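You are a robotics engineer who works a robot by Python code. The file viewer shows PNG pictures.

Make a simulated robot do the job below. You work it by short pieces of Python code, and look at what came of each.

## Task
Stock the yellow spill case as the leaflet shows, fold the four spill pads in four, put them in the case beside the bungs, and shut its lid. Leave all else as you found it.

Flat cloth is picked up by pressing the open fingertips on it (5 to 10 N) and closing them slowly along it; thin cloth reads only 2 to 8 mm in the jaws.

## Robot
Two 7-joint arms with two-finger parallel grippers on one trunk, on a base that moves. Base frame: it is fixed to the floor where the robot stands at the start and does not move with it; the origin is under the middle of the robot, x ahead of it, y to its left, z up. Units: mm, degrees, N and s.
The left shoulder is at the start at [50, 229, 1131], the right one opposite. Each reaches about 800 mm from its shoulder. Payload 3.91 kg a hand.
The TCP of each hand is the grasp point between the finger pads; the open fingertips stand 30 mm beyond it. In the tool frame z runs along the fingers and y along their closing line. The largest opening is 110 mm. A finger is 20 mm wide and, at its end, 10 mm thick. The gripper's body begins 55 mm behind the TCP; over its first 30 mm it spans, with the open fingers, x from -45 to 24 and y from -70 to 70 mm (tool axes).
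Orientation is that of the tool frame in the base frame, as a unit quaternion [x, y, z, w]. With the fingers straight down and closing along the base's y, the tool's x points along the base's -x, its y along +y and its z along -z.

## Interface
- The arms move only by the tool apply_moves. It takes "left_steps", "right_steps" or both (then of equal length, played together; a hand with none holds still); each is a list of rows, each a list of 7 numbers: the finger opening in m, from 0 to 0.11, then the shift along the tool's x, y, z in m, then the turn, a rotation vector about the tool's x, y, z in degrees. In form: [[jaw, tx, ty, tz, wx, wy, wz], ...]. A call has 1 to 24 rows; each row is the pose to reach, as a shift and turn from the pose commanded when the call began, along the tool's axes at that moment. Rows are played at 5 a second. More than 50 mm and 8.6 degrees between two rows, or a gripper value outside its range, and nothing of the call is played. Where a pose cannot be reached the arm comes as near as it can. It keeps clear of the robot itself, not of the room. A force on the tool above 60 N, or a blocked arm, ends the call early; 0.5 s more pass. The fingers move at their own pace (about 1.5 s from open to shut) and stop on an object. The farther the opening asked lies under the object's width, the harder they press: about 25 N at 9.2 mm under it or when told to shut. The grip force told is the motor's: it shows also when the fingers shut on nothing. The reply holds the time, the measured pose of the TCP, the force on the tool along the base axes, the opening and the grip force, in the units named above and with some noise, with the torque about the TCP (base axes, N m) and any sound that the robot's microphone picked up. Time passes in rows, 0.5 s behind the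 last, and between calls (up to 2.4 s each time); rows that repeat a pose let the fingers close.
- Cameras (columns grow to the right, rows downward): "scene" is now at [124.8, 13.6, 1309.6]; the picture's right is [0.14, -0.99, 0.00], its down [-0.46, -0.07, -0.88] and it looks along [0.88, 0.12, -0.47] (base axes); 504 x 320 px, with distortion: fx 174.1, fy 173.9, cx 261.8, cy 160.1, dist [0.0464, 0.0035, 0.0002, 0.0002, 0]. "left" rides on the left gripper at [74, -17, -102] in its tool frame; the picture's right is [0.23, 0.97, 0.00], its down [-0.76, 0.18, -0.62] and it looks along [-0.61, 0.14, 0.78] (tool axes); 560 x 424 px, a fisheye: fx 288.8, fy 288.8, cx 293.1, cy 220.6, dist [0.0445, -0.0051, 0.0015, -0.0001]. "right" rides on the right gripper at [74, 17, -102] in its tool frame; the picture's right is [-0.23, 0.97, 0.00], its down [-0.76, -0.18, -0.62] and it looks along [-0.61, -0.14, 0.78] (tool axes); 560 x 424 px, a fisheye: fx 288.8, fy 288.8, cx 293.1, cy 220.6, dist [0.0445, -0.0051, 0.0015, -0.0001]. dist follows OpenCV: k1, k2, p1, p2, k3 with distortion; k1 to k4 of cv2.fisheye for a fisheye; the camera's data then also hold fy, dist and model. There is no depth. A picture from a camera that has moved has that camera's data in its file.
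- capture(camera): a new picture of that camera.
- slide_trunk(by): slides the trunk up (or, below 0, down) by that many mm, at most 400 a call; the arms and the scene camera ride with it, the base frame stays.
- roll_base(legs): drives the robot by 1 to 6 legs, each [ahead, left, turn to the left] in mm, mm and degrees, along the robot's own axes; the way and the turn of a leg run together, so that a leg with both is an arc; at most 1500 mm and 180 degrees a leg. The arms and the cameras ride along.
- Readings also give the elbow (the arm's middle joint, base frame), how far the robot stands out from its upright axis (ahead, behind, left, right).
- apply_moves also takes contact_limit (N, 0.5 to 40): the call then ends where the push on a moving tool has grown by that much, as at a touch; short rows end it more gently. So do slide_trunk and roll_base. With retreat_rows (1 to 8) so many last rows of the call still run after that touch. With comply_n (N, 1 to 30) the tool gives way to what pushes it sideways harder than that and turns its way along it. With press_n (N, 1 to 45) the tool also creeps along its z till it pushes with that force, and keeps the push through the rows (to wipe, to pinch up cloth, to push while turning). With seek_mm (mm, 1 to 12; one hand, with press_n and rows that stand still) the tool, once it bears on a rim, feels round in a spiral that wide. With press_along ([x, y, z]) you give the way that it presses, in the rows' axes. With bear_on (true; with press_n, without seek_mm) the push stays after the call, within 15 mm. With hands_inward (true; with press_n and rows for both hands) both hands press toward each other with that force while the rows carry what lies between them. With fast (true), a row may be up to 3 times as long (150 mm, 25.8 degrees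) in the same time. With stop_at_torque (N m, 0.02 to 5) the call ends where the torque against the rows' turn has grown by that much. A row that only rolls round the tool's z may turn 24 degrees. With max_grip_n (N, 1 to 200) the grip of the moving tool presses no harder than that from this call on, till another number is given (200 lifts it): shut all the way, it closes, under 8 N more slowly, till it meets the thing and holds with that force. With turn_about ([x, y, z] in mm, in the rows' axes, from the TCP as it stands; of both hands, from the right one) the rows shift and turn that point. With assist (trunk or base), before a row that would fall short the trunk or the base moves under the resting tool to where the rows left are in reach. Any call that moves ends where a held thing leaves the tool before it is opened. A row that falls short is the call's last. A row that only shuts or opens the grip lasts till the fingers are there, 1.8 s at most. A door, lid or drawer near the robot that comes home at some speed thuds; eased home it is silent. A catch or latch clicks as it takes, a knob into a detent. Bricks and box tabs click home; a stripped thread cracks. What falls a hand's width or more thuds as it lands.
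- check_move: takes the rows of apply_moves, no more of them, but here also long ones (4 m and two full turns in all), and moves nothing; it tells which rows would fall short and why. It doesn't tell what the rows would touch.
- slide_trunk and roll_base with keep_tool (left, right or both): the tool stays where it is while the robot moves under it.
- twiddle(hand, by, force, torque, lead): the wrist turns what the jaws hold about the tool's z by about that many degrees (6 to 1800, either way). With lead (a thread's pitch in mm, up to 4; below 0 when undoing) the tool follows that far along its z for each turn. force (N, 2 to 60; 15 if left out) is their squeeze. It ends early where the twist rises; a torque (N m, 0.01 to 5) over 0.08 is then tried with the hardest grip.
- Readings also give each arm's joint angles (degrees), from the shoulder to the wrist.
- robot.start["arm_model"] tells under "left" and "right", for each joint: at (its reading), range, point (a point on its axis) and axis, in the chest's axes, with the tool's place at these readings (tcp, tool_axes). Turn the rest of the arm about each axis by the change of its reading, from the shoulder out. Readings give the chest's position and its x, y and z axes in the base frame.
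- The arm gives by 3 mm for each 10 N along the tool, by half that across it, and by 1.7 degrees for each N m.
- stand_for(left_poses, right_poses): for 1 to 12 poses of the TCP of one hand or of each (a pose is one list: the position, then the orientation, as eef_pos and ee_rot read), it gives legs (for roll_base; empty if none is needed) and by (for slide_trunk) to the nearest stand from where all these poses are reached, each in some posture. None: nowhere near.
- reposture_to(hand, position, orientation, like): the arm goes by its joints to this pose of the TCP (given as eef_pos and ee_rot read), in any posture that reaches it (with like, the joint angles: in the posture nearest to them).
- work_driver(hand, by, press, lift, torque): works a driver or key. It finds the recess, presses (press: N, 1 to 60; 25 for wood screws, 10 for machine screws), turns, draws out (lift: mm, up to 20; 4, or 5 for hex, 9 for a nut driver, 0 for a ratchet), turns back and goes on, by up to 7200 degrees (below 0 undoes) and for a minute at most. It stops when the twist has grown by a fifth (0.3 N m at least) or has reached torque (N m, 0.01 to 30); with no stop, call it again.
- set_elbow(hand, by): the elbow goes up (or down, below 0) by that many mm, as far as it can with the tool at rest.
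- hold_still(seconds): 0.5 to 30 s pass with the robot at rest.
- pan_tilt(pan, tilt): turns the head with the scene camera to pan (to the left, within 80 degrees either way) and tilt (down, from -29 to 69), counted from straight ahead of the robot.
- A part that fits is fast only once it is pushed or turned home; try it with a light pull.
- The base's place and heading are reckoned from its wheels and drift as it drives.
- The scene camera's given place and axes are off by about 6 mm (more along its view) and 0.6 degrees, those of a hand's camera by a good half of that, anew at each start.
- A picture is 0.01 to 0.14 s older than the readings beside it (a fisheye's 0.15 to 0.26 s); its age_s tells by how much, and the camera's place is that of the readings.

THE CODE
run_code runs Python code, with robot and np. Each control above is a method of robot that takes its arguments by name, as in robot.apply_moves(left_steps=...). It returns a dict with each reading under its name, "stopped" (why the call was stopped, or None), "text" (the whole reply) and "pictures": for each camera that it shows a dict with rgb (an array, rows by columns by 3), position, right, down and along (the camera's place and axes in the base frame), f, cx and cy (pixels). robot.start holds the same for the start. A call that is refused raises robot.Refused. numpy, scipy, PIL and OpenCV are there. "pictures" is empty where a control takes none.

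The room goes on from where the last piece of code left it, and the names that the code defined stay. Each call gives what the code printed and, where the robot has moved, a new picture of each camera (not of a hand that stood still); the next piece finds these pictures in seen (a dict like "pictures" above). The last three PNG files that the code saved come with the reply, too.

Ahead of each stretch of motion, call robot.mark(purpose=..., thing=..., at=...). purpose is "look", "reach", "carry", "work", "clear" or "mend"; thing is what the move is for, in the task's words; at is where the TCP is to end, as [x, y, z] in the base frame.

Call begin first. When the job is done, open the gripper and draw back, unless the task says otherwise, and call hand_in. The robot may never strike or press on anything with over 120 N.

Request:
begin()

```text
The code runs in /workdir/runs/start0.
t: 0.0
left_eef_pos: [526.7, 141.3, 1000.1]
left_ee_rot: [0.002, 1.0, 0.002, -0.004]
left_contact_force: [0.0, 0.0, 0.0]
left_torque: [0.0, 0.0, 0.0]
left_width: 110.0
left_finger_force: 0.2
left_joint angles: [93.1, 29.2, -83.9, 81.0, -88.2, 98.4, -128.1]
left_elbow: [330.2, 363.1, 1148.1]
right_eef_pos: [463.8, -273.7, 1088.8]
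right_ee_rot: [0.001, 1.0, -0.002, -0.004]
right_contact_force: [0.0, 0.0, 0.0]
right_torque: [0.0, 0.0, 0.0]
right_width: 110.0
right_finger_force: 0.1
right_joint angles: [121.1, 51.1, -106.0, 94.5, -70.0, 97.7, -137.9]
right_elbow: [232.1, -457.9, 1235.1]
trunk travel left (down, up): [-351.0, 152.0]
robot x, y, heading: [1.2, -2.5, 0.1]
stands out: [580.0, 300.0, 430.0, 530.0]
chest position: [-0.1, 0.1, 1130.9]
chest axes: [[1.0, 0.0, 0.0], [0.0, 1.0, 0.0], [0.0, 0.0, 1.0]]
head pan, tilt: [8.1, 27.8]
at 0 s; pictures: scene, right, left
```

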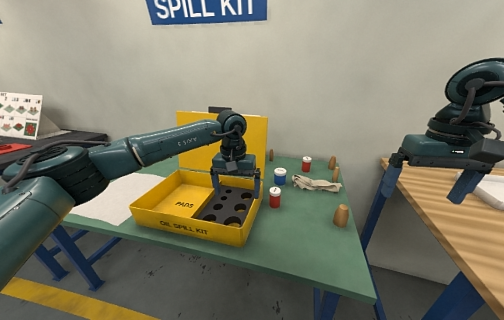

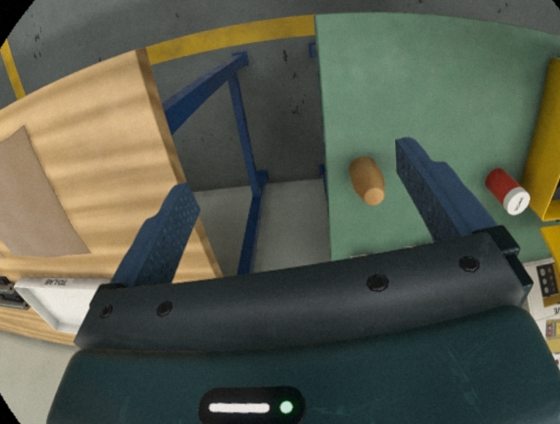

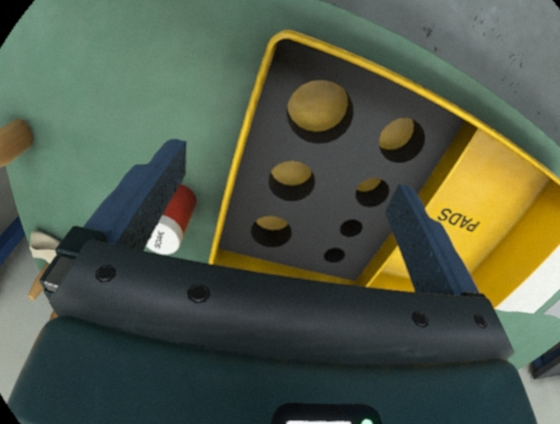

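```python
import numpy as np, cv2, os
from PIL import Image
print(os.getcwd())
S=robot.start
print(S.keys())
for k,v in S['pictures'].items():
    print(k,{a:b for a,b in v.items() if a!='rgb'})
print(S['arm_model'])
def save(pic,name,scale=3,crop=None):
    im=pic['rgb'] if isinstance(pic,dict) else pic
    if crop: im=im[crop[1]:crop[3],crop[0]:crop[2]]
    im=cv2.resize(im,None,fx=scale,fy=scale,interpolation=cv2.INTER_CUBIC)
    Image.fromarray(im).save(name)
save(S['pictures']['scene'],'a.png',3)
save(S['pictures']['scene'],'b.png',6,(120,90,380,260))
```

```text
/workdir/runs/start0
dict_keys(['stopped', 'text', 't', 'left_eef_pos', 'left_ee_rot', 'left_contact_force', 'left_torque', 'left_width', 'left_finger_force', 'left_joint angles', 'left_elbow', 'right_eef_pos', 'right_ee_rot', 'right_contact_force', 'right_torque', 'right_width', 'right_finger_force', 'right_joint angles', 'right_elbow', 'trunk travel left (down, up)', 'robot x, y, heading', 'stands out', 'chest position', 'chest axes', 'head pan, tilt', 'pictures', 'arm_model'])
scene {'position': array([ 124.8,   13.6, 1309.6]), 'right': array([ 0.1408, -0.99  ,  0.    ]), 'down': array([-0.462 , -0.0657, -0.8845]), 'along': array([ 0.8757,  0.1245, -0.4666]), 'f': 174.1, 'cx': 261.8, 'cy': 160.1, 'fy': 173.9, 'dist': array([0.0464, 0.0035, 0.0002, 0.0002, 0.    ]), 'model': 'radial', 'age_s': 0.026}
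right {'position': array([ 389.9, -256.4, 1191.1]), 'right': array([ 0.2277,  0.9737, -0.0046]), 'down': array([ 0.7675, -0.1765,  0.6163]), 'along': array([ 0.5993, -0.1439, -0.7875]), 'f': 288.8, 'cx': 293.1, 'cy': 220.6, 'fy': 288.8, 'dist': array([ 0.0445, -0.0051,  0.0015, -0.0001]), 'model': 'fisheye', 'age_s': 0.175}
left {'position': array([ 454.9,  124.2, 1102.4]), 'right': array([-0.2245,  0.9744,  0.0059]), 'down': array([0.7674, 0.1731, 0.6174]), 'along': array([ 0.6005,  0.1431, -0.7866]), 'f': 288.8, 'cx': 293.1, 'cy': 220.6, 'fy': 288.8, 'dist': array([ 0.0445, -0.0051,  0.0015, -0.0001]), 'model': 'fisheye', 'age_s': 0.189}
{'left': {'at': [93.11, 29.17, -83.94, 80.98, -88.22, 98.38, -128.11], 'range': [[-66.0, 170.0], [-23.0, 147.0], [-147.0, 147.0], [2.0, 144.0], [-164.0, 164.0], [-115.0, 115.0], [-172.0, 172.0]], 'point': [[50.0, 164.6, 0.0], [50.0, 229.0, 0.0], [131.1, 274.3, 4.4], [329.9, 362.7, 17.3], [404.0, 300.1, 31.1], [528.3, 140.7, 59.1], [527.8, 140.9, 4.1]], 'axis': [[0.0, -1.0, 0.0], [-0.0543, 0.0, 0.9985], [-0.8719, -0.4874, -0.0474], [0.1054, -0.0922, -0.9902], [-0.6091, 0.7811, -0.1375], [0.789, 0.6144, -0.0045], [0.0086, -0.0037, 1.0]], 'slides': [False, False, False, False, False, False, False], 'tcp': [526.7, 141.5, -130.9], 'tool_axes': [[-1.0, 0.0036, 0.0086], [0.0036, 1.0, 0.0037], [-0.0086, 0.0037, -1.0]]}, 'right': {'at': [121.12, 51.05, -105.96, 94.54, -69.96, 97.69, -137.88], 'range': [[-66.0, 170.0], [-23.0, 147.0], [-147.0, 147.0], [2.0, 144.0], [-164.0, 164.0], [-115.0, 115.0], [-172.0, 172.0]], 'point': [[50.0, -164.6, 0.0], [50.0, -229.0, 0.0], [100.0, -301.3, 30.2], [232.5, -458.0, 103.8], [315.2, -408.8, 122.5], [465.6, -273.3, 148.0], [465.1, -273.5, 93.0]], 'axis': [[0.0, -1.0, 0.0], [0.5169, 0.0, -0.8561], [0.5382, -0.7777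, 0.3249], [-0.3139, 0.1728, 0.9336], [0.7371, 0.6641, 0.1249], [-0.6697, 0.7426, 0.0044], [-0.0095, -0.0027, -1.0]], 'slides': [False, False, False, False, False, False, False], 'tcp': [463.8, -273.8, -42.0], 'tool_axes': [[-1.0, 0.0013, 0.0095], [0.0013, 1.0, -0.0028], [-0.0095, -0.0027, -1.0]]}}
at 0 s; pictures: a.png, b.png
```

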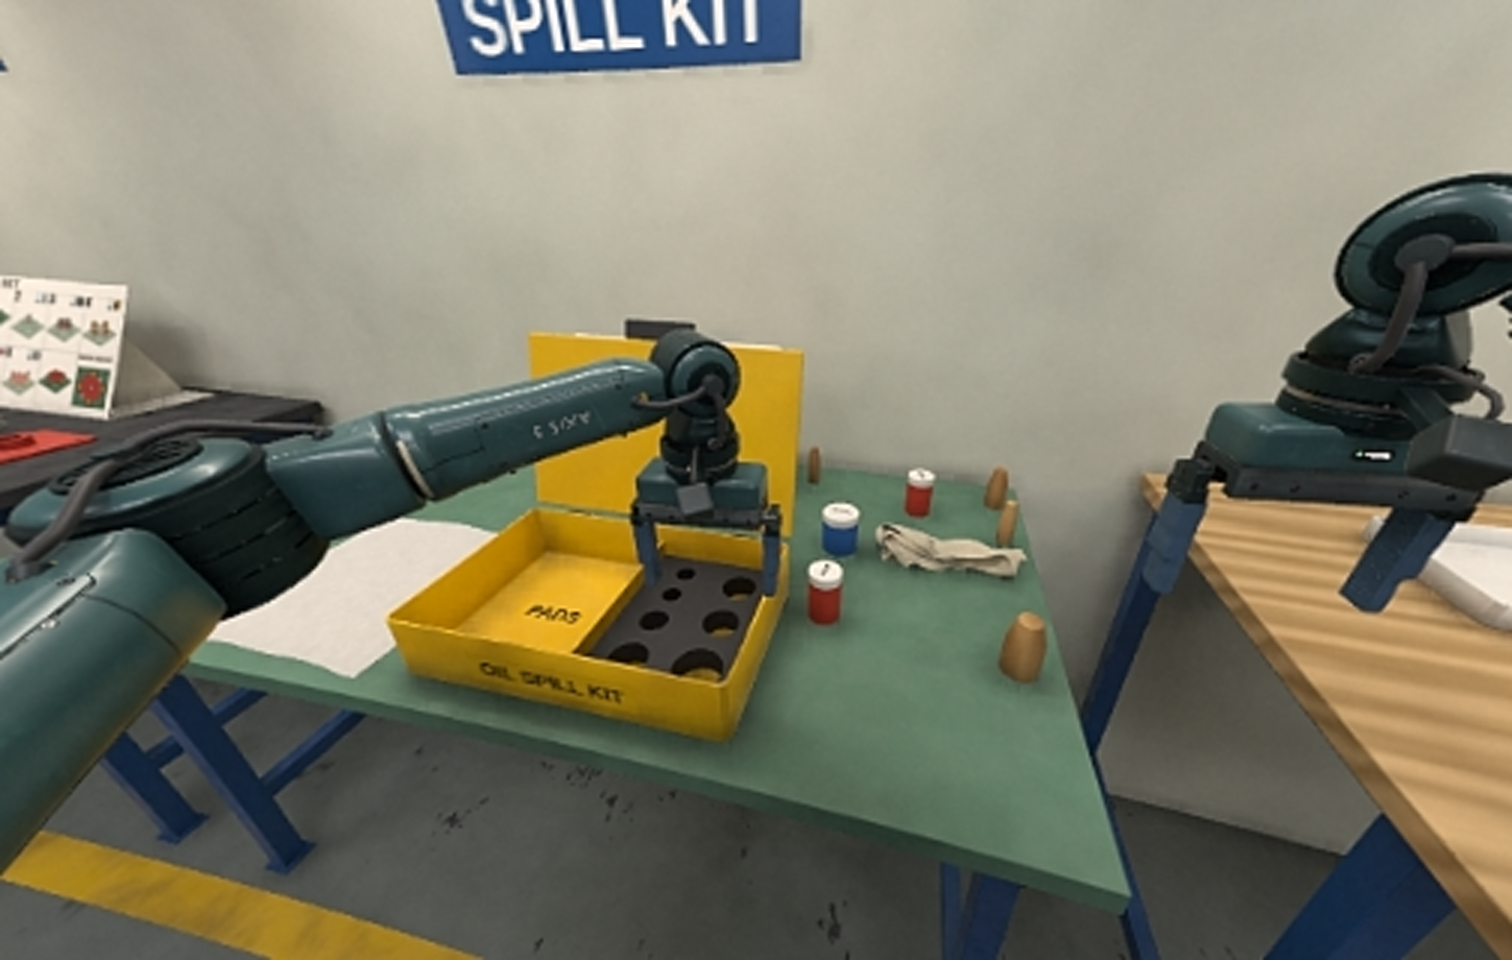

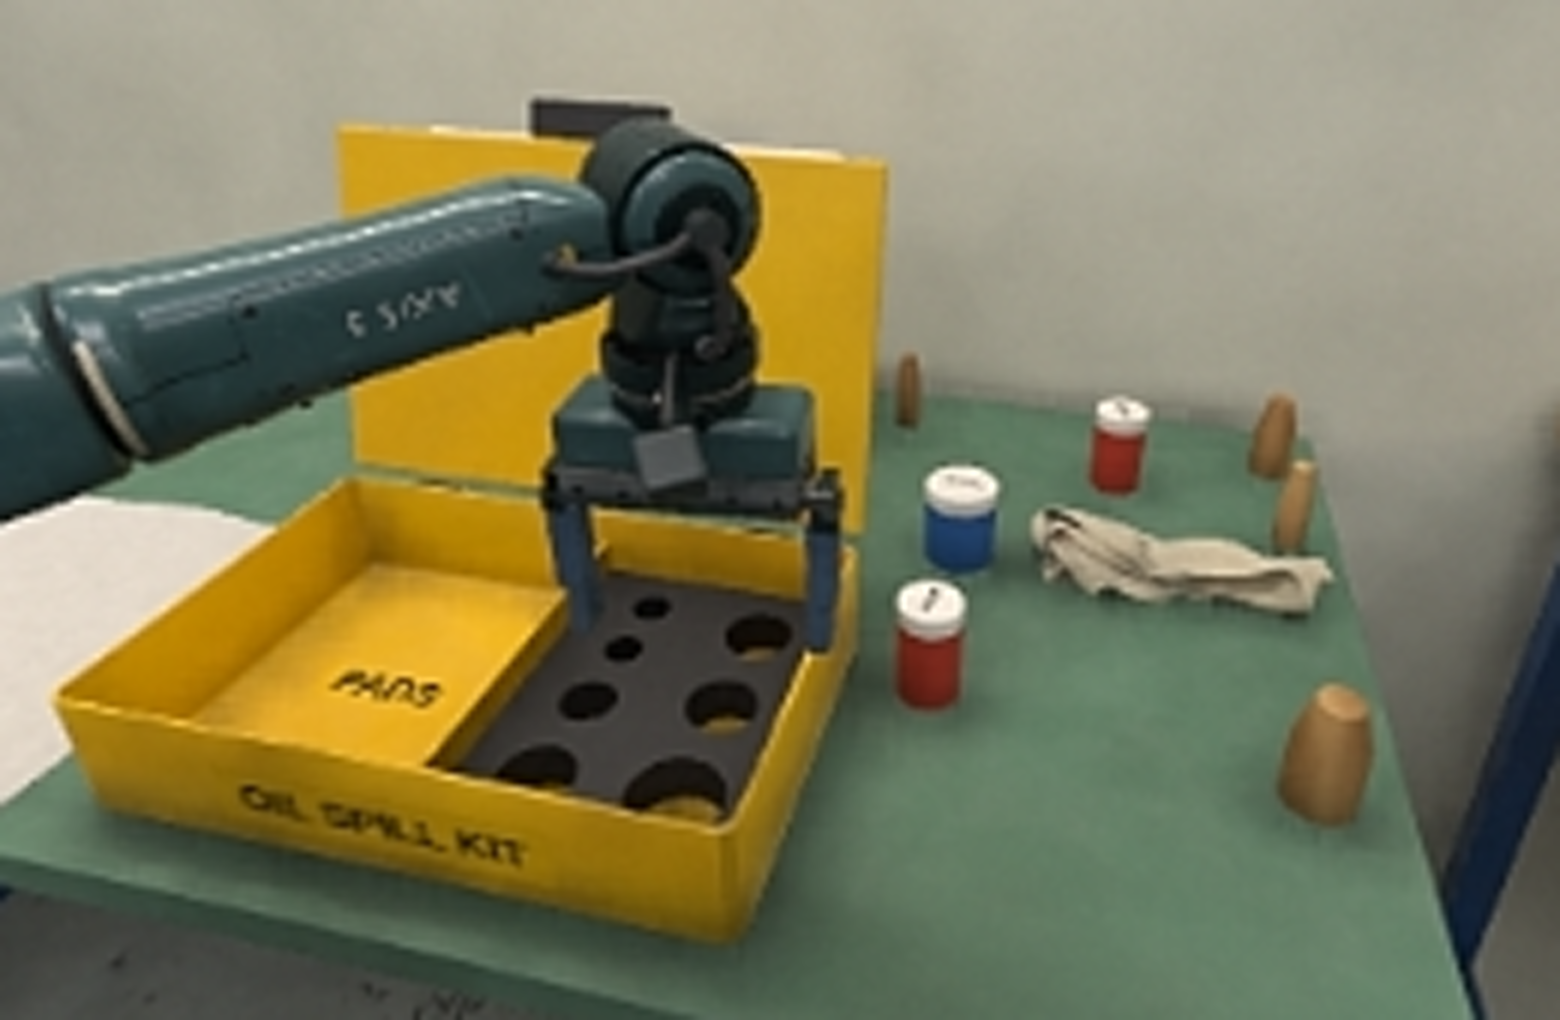

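```python
save(S['pictures']['right'],'a.png',3)
save(S['pictures']['left'],'b.png',3)
save(S['pictures']['right'],'c.png',8,(470,200,560,400))
```

```text
at 0 s; pictures: a.png, b.png, c.png
```

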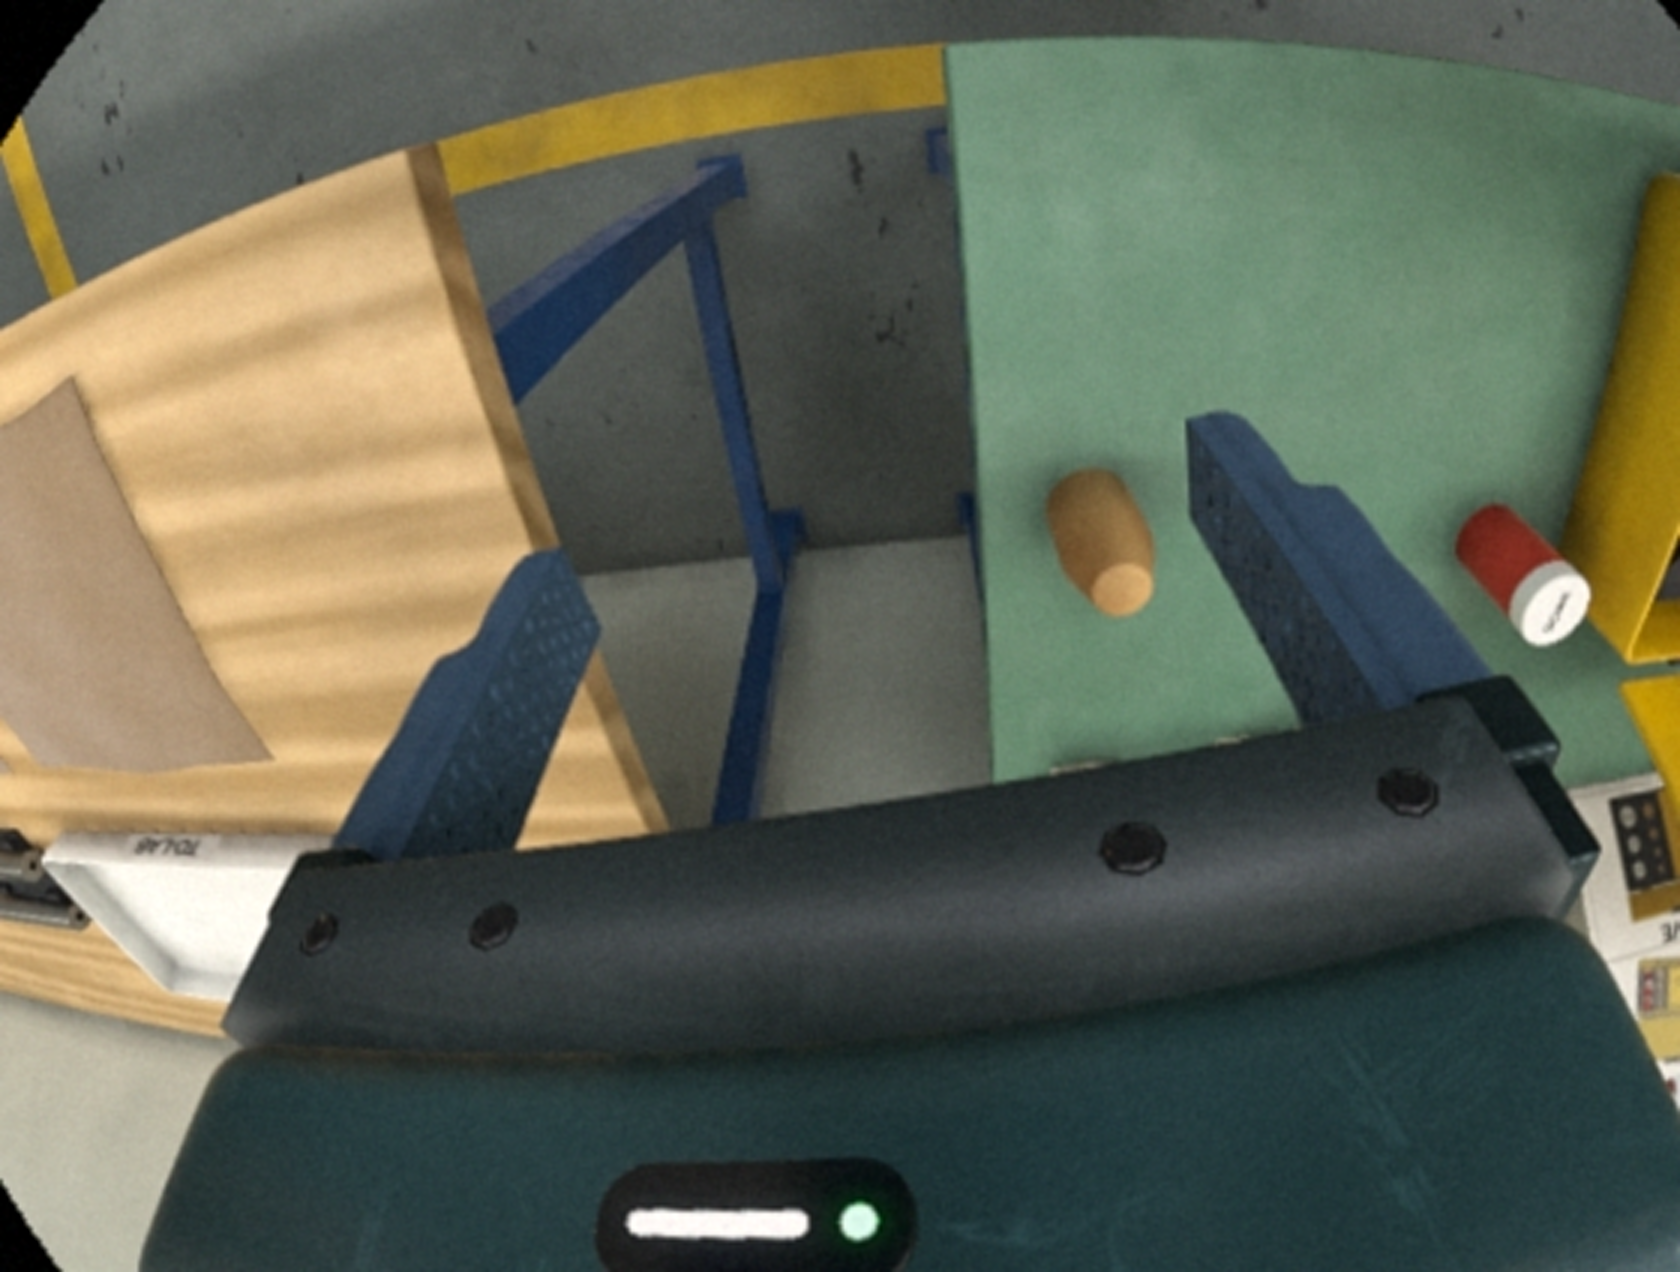

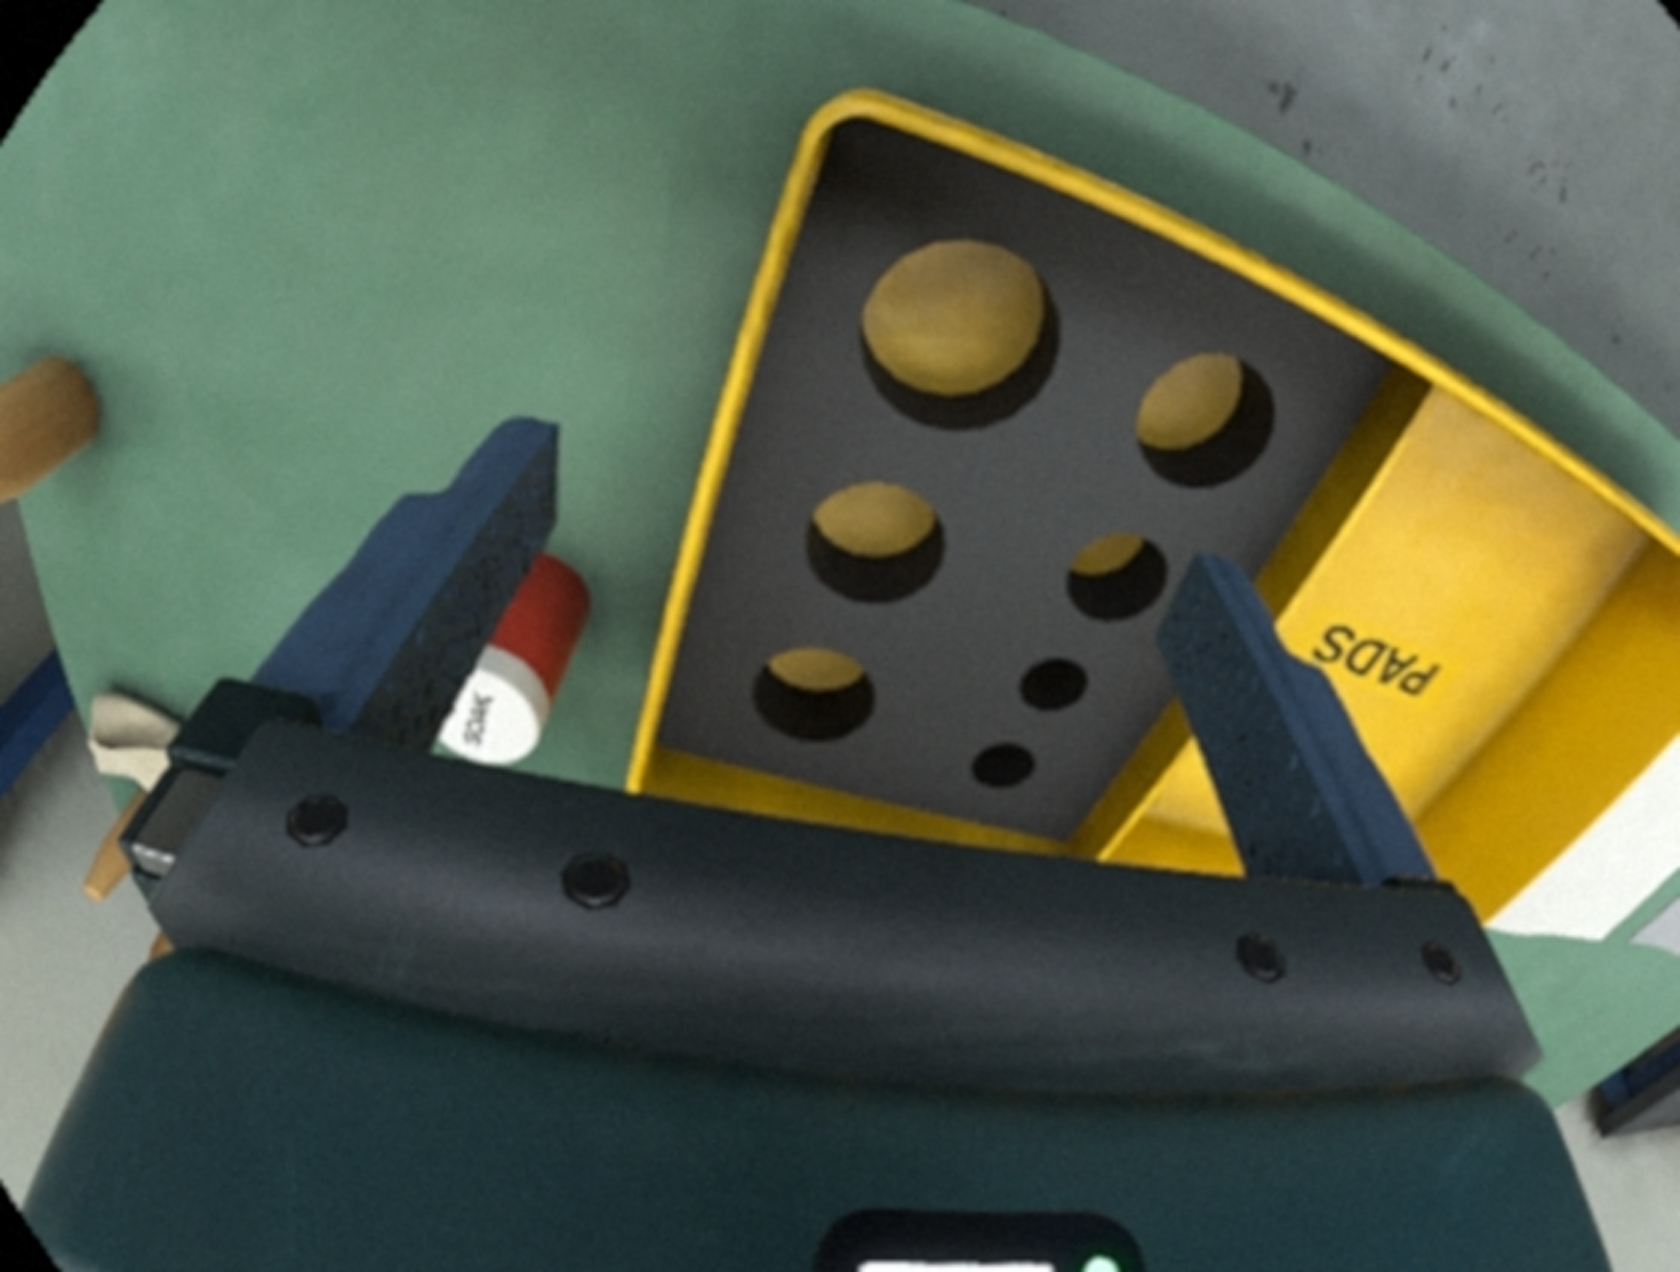

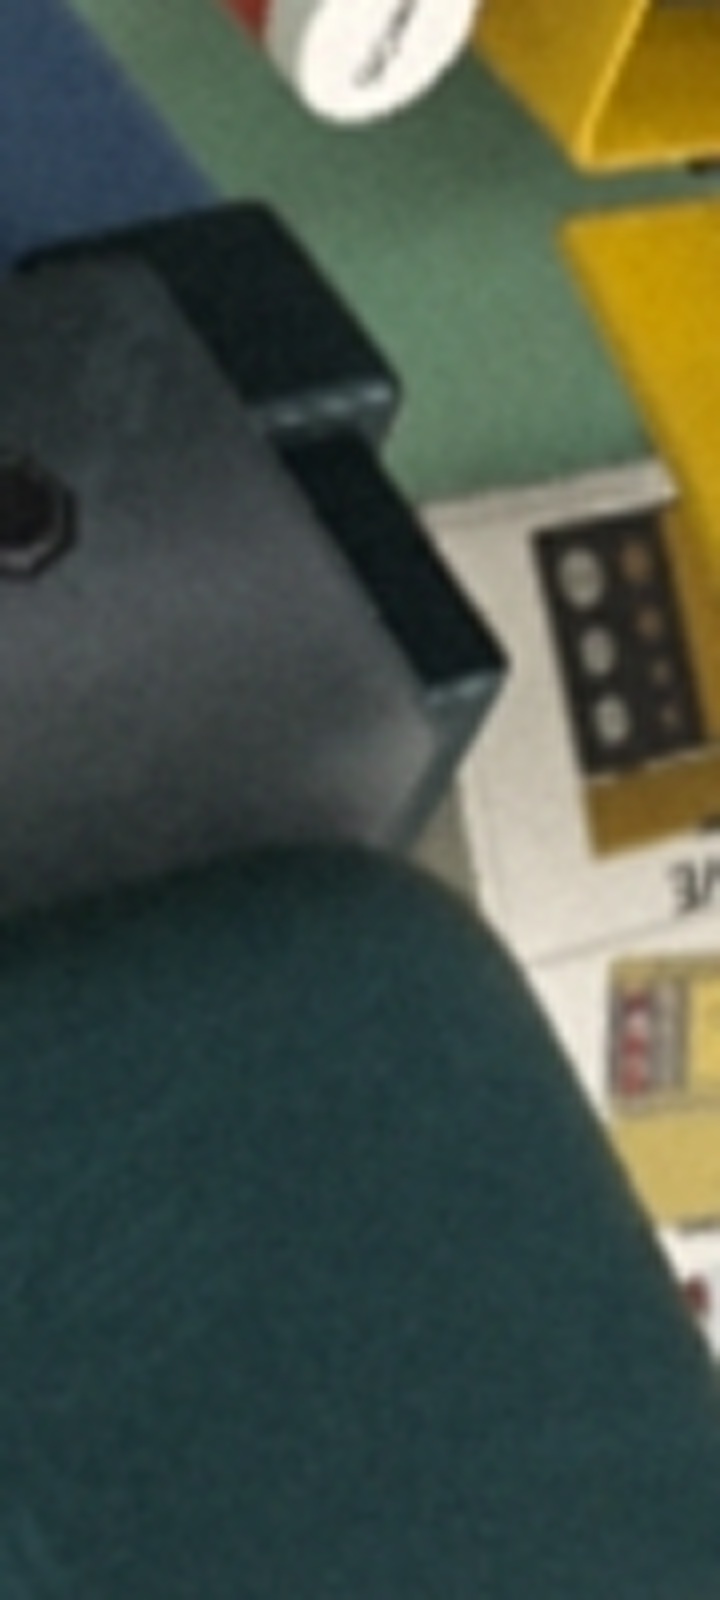

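```python
from scipy.spatial.transform import Rotation as Rot, Slerp
from scipy.optimize import least_squares
np.set_printoptions(precision=1,suppress=True,linewidth=160)
def Kof(p): return np.array([[p['f'],0,p['cx']],[0,p.get('fy',p['f']),p['cy']],[0,0,1.]])
def Rof(p): return np.array([p['right'],p['down'],p['along']],float)
def ray(p,uv):
    uv=np.array(uv,float).reshape(-1,1,2)
    if p['model']=='fisheye':
        x=(uv[:,0,0]-p['cx'])/p['f']; y=(uv[:,0,1]-p['cy'])/p['fy']
        td=np.hypot(x,y); th=td.copy(); k=p['dist']
        for i in range(20):
            th=td/(1+k[0]*th**2+k[1]*th**4+k[2]*th**6+k[3]*th**8)
        s=np.sin(th)/np.maximum(td,1e-9)
        d=np.stack([x*s,y*s,np.cos(th)],1)
    else:
        n=cv2.undistortPointsIter(uv,Kof(p),np.array(p['dist']),None,None,(cv2.TERM_CRITERIA_COUNT,50,1e-9))[:,0]
        d=np.c_[n,np.ones(len(n))]
    d=d@Rof(p); d/=np.linalg.norm(d,axis=1,keepdims=True)
    return d[0] if len(d)==1 else d
def proj(p,X):
    X=np.array(X,float); sh=X.shape; X=X.reshape(-1,3)
    c=(X-p['position'])@Rof(p).T
    k=p['dist']
    if p['model']=='fisheye':
        r=np.hypot(c[:,0],c[:,1]); th=np.arctan2(r,c[:,2])
        td=th*(1+k[0]*th**2+k[1]*th**4+k[2]*th**6+k[3]*th**8)
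        x=c[:,0]/np.maximum(r,1e-9)*td; y=c[:,1]/np.maximum(r,1e-9)*td
    else:
        z=np.maximum(c[:,2],1e-3)
        a=c[:,0]/z;b=c[:,1]/z;r2=a*a+b*b
        g=1+k[0]*r2+k[1]*r2**2+k[4]*r2**3
        x=a*g+2*k[2]*a*b+k[3]*(r2+2*a*a); y=b*g+k[2]*(r2+2*b*b)+2*k[3]*a*b
    return np.stack([x*p['f']+p['cx'],y*p['fy']+p['cy']],1).reshape(sh[:-1]+(2,))
def onz(p,uv,z):
    d=ray(p,uv); o=p['position']
    if d.ndim==1: return o+d*(z-o[2])/d[2]
    return o+d*((z-o[2])/d[:,2])[:,None]
def tri(*obs):
    A=np.zeros((3,3));b=np.zeros(3)
    for p,uv in obs:
        d=ray(p,uv);M=np.eye(3)-np.outer(d,d);A+=M;b+=M@p['position']
    X=np.linalg.solve(A,b)
    return X,[float(np.round(np.linalg.norm(proj(p,X)-uv),1)) for p,uv in obs]
def up(uv,s,o=(0,0)): return (np.array(uv,float)+0.5)/s-0.5+np.array(o)
P0=S['pictures'];sc=P0['scene'];L=P0['left'];Rr=P0['right']
o=(120,90)
print('hole big',tri((sc,up((677,797),6,o)),(L,up((960,333),3))))
print('hole r2',tri((sc,up((721,706),6,o)),(L,up((875,541),3))))
print('hole r3',tri((sc,up((758,637),6,o)),(L,up((814,693),3))))
print('hole l2',tri((sc,up((588,700),6,o)),(L,up((1117,576),3))))
print('hole l3',tri((sc,up((623,648),6,o)),(L,up((1053,684),3))))
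print('hole l4',tri((sc,up((651,608),6,o)),(L,up((1003,765),3))))
print('corner FR top',tri((sc,up((728,832),6,o)),(L,up((835,103),3))))
print('corner BR top',tri((sc,up((853,548),6,o)),(L,up((633,790),3)),(Rr,up((1632,658),3))))
print('red top',tri((sc,up((931,599),6,o)),(L,up((487,718),3)),(Rr,up((1556,611),3))))
print('bung top',tri((sc,up((1340,703),6,o)),(Rr,up((1121,589),3))))
print('table corner',tri((sc,up((1129,897),3)),(Rr,up((945,45),3))))
print('pads txt',tri((sc,up((388,690),6,o)),(L,up((1375,662),3))))
```

```text
hole big (array([517.7, 164.5, 863.7]), [0.5, 1.8])
hole r2 (array([587.3, 157. , 865.9]), [0.7, 2.7])
hole r3 (array([649. , 148.6, 869.7]), [0.6, 2.3])
hole l2 (array([587.1, 241.2, 858.4]), [0.6, 2.2])
hole l3 (array([637.9, 236.5, 857.3]), [0.7, 2.4])
hole l4 (array([683.5, 232.2, 855.7]), [0.7, 2.3])
corner FR top (array([461.7, 119.2, 908.5]), [0.7, 2.9])
corner BR top (array([696.6,  91.3, 900.8]), [2.3, 9.3, 1.9])
red top (array([669.6,  36.7, 890.1]), [1.4, 2.1, 3.4])
bung top (array([ 613.9, -198.8,  884. ]), [1.9, 4.5])
table corner (array([ 386.3, -226.3,  816.2]), [3.7, 4.8])
pads txt (array([622.3, 401.4, 816.6]), [0.1, 0.3])
at 0 s; pictures: none, as the robot has not moved
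```

```python
def topdown(p,z,xr,yr,res=1.0,grid=50,name=None,img=None):
    xs=np.arange(xr[1],xr[0],-res); ys=np.arange(yr[1],yr[0],-res)
    Y,X=np.meshgrid(ys,xs)
    Pw=np.stack([X,Y,np.full_like(X,z,dtype=float)],-1)
    uv=proj(p,Pw).astype(np.float32)
    im=cv2.remap(p['rgb'] if img is None else img,uv[...,0],uv[...,1],cv2.INTER_CUBIC)
    if grid:
        ov=im.copy()
        for x in range(int(np.ceil(xr[0]/grid)*grid),int(xr[1]),grid):
            r=int(round((xr[1]-x)/res)); cv2.line(ov,(0,r),(im.shape[1],r),(0,255,255),1); cv2.putText(im,str(x),(2,r-2),0,0.45,(255,0,255),1); cv2.putText(ov,str(x),(2,r-2),0,0.45,(255,0,255),1)
        for y in range(int(np.ceil(yr[0]/grid)*grid),int(yr[1]),grid):
            c=int(round((yr[1]-y)/res)); cv2.line(ov,(c,0),(c,im.shape[0]),(0,255,255),1); cv2.putText(im,str(y),(c+2,12),0,0.45,(255,0,255),1); cv2.putText(ov,str(y),(c+2,12),0,0.45,(255,0,255),1)
        im=cv2.addWeighted(im,0.7,ov,0.3,0)
    if name: Image.fromarray(im).save(name)
    return im
def stack(cam,n=6):
    ps=[robot.capture(camera=cam)['pictures'][cam] for i in range(n)]
    p=dict(ps[-1]); p['rgb']=np.clip(np.mean([q['rgb'].astype(float) for q in ps],0)+0.5,0,255).astype(np.uint8)
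    return p
topdown(sc,818,(300,1250),(-400,1300),1.0,100,'a.png');
r=robot.capture(camera='scene'); print(r['text'])
```

```text
taken
at 0 s; pictures: a.png
```

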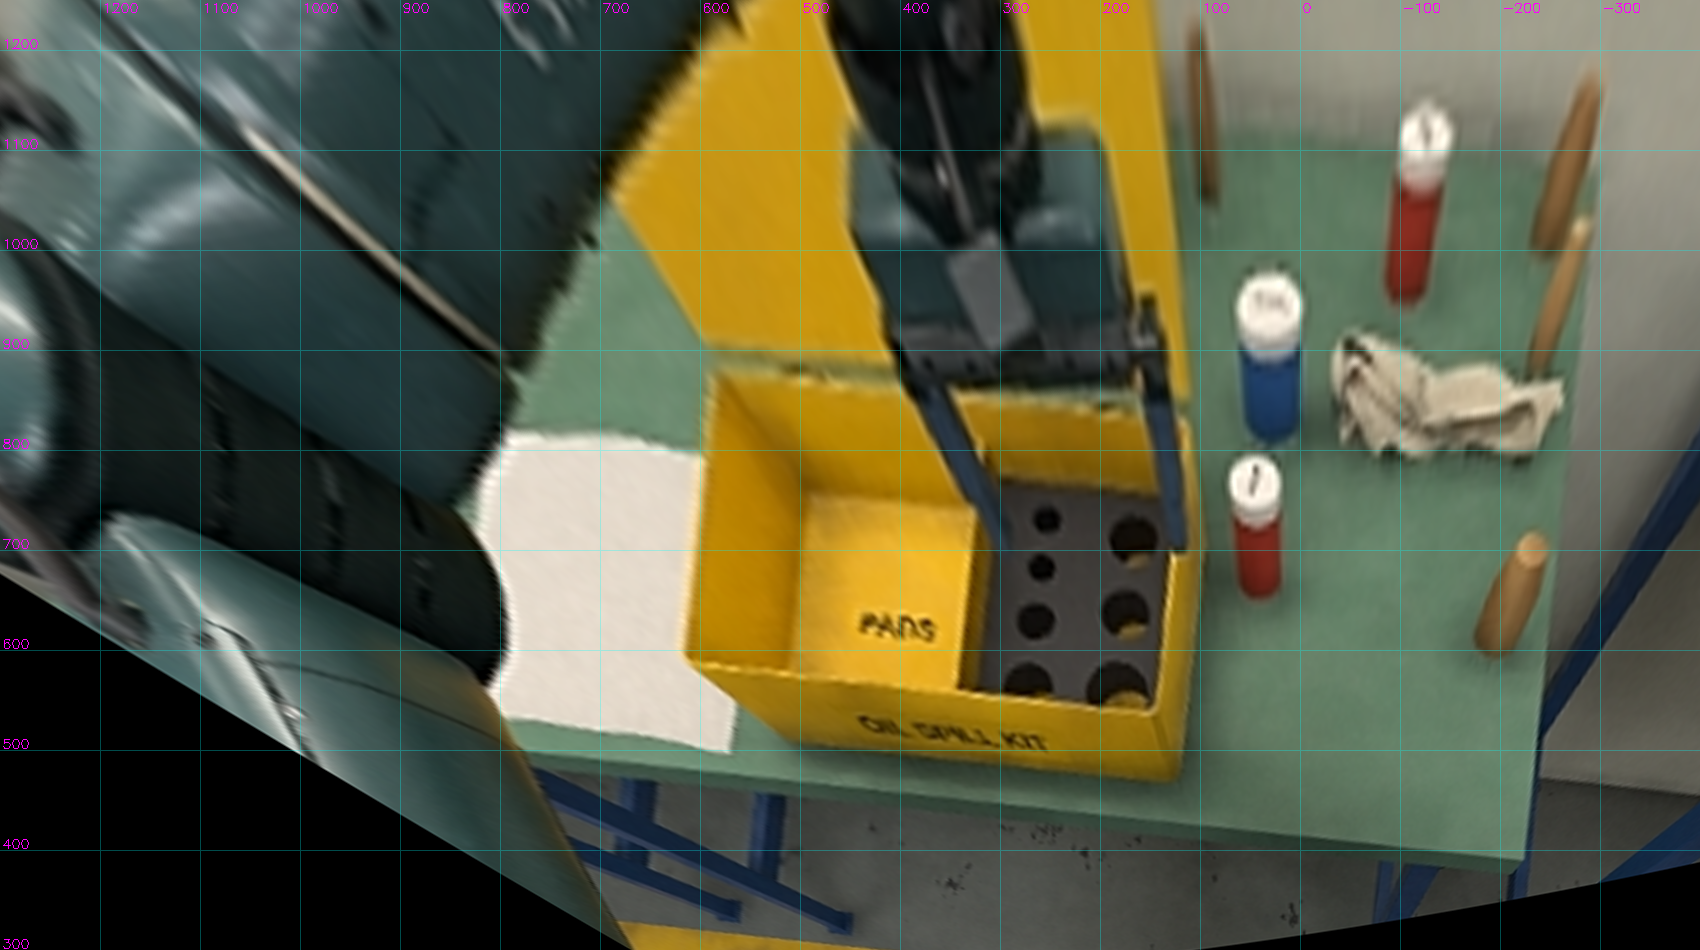

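```python
robot.mark(purpose="look",thing="room for the base at the table",at=[463.8,-273.7,1088.8])
r=robot.pan_tilt(pan=0,tilt=66); print(r['text'])
sc1=stack('scene',4); save(sc1,'a.png',3)
```

```text
t: 1.4
left_eef_pos: [526.7, 141.3, 1000.1]
left_ee_rot: [0.002, 1.0, 0.002, -0.004]
left_contact_force: [0.0, -0.2, 0.0]
left_torque: [0.03, 0.0, 0.0]
left_width: 110.0
left_finger_force: 0.0
left_joint angles: [93.1, 29.2, -83.9, 81.0, -88.2, 98.4, -128.1]
left_elbow: [330.2, 363.1, 1148.1]
right_eef_pos: [463.8, -273.7, 1088.8]
right_ee_rot: [0.001, 1.0, -0.002, -0.004]
right_contact_force: [0.0, 0.0, 0.0]
right_torque: [0.0, 0.0, 0.0]
right_width: 110.0
right_finger_force: 0.0
right_joint angles: [121.1, 51.1, -106.0, 94.5, -70.0, 97.7, -137.9]
right_elbow: [232.1, -457.9, 1235.1]
trunk travel left (down, up): [-351.0, 152.0]
robot x, y, heading: [1.2, -2.5, 0.1]
stands out: [580.0, 300.0, 430.0, 530.0]
chest position: [-0.1, 0.1, 1130.9]
chest axes: [[1.0, 0.0, 0.0], [0.0, 1.0, 0.0], [0.0, 0.0, 1.0]]
head pan, tilt: [0.1, 66.0]
at 1 s; pictures: scene, a.png
```

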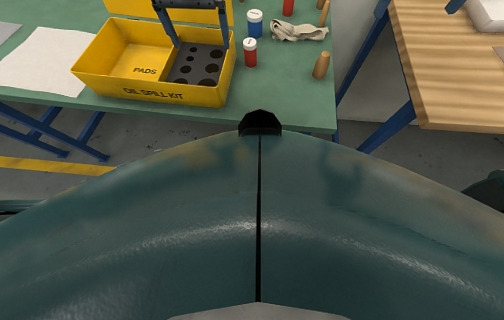

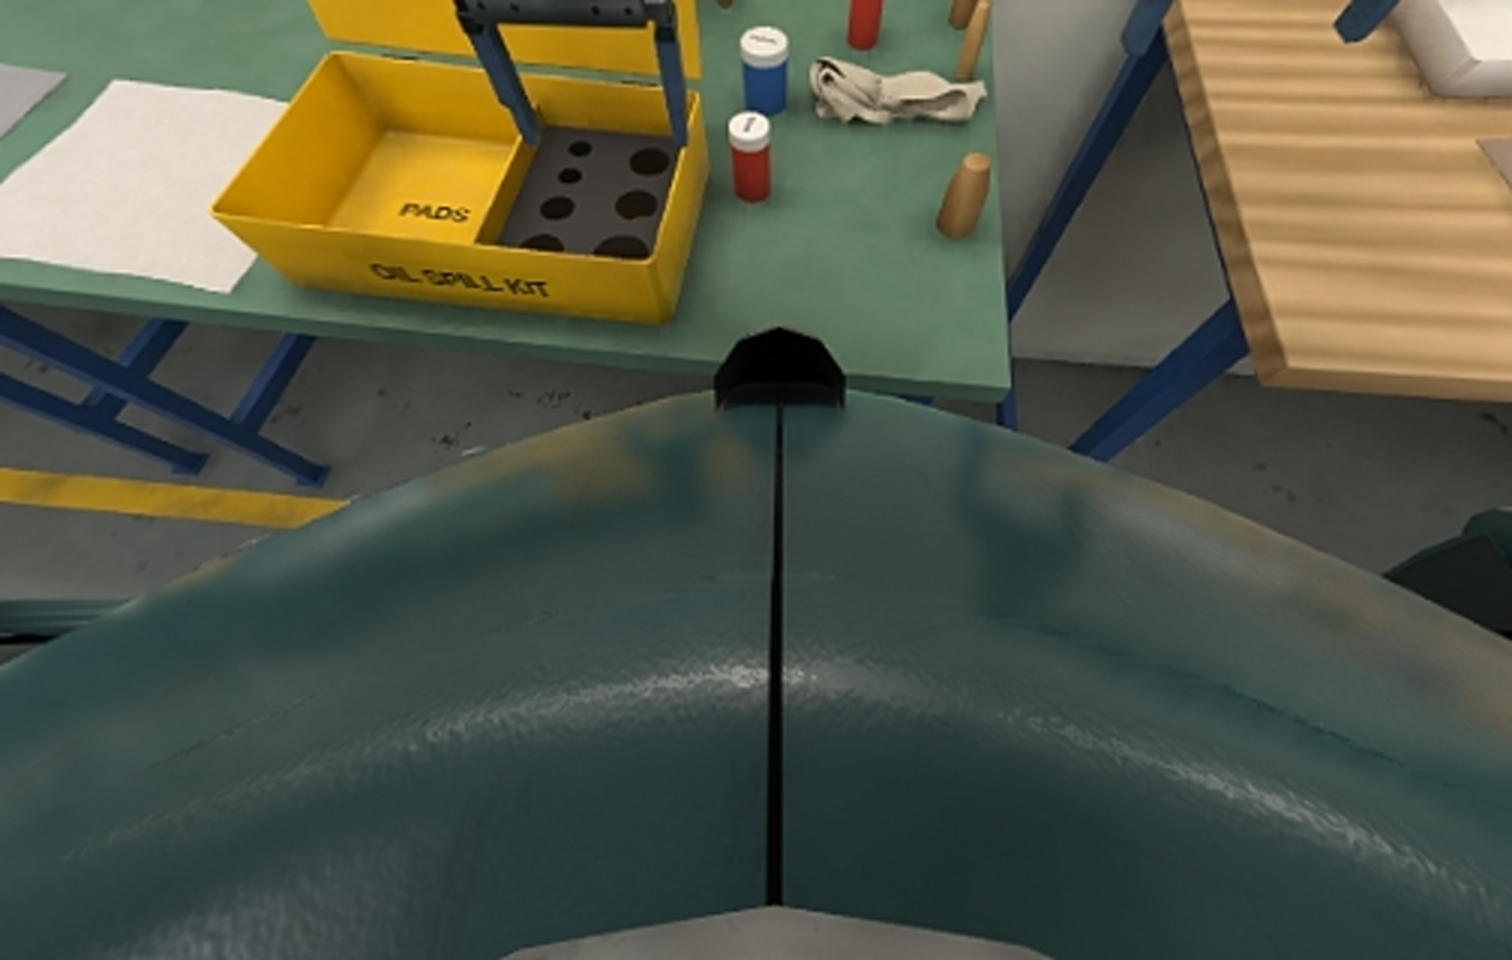

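```python
print({k:v for k,v in sc1.items() if k!='rgb'})
robot.mark(purpose="look",thing="spill pads",at=[526.7,141.3,1000.1])
r=robot.pan_tilt(pan=45,tilt=42)
sc2=stack('scene',4); save(sc2,'a.png',3)
print({k:v for k,v in sc2.items() if k!='rgb'})
topdown(sc2,818,(300,1300),(-100,1600),1.0,100,'b.png');
```

```text
{'position': array([  91.1,    0.1, 1254.8]), 'right': array([ 0., -1.,  0.]), 'down': array([-0.9, -0. , -0.4]), 'along': array([ 0.4,  0. , -0.9]), 'f': 174.1, 'cx': 261.8, 'cy': 160.1, 'fy': 173.9, 'dist': array([0., 0., 0., 0., 0.]), 'model': 'radial', 'age_s': 0.028}
{'position': array([  91.4,   62.3, 1286.6]), 'right': array([ 0.7, -0.7,  0. ]), 'down': array([-0.5, -0.5, -0.7]), 'along': array([ 0.5,  0.5, -0.7]), 'f': 174.1, 'cx': 261.8, 'cy': 160.1, 'fy': 173.9, 'dist': array([0., 0., 0., 0., 0.]), 'model': 'radial', 'age_s': 0.043}
at 3 s; pictures: scene, a.png, b.png
```

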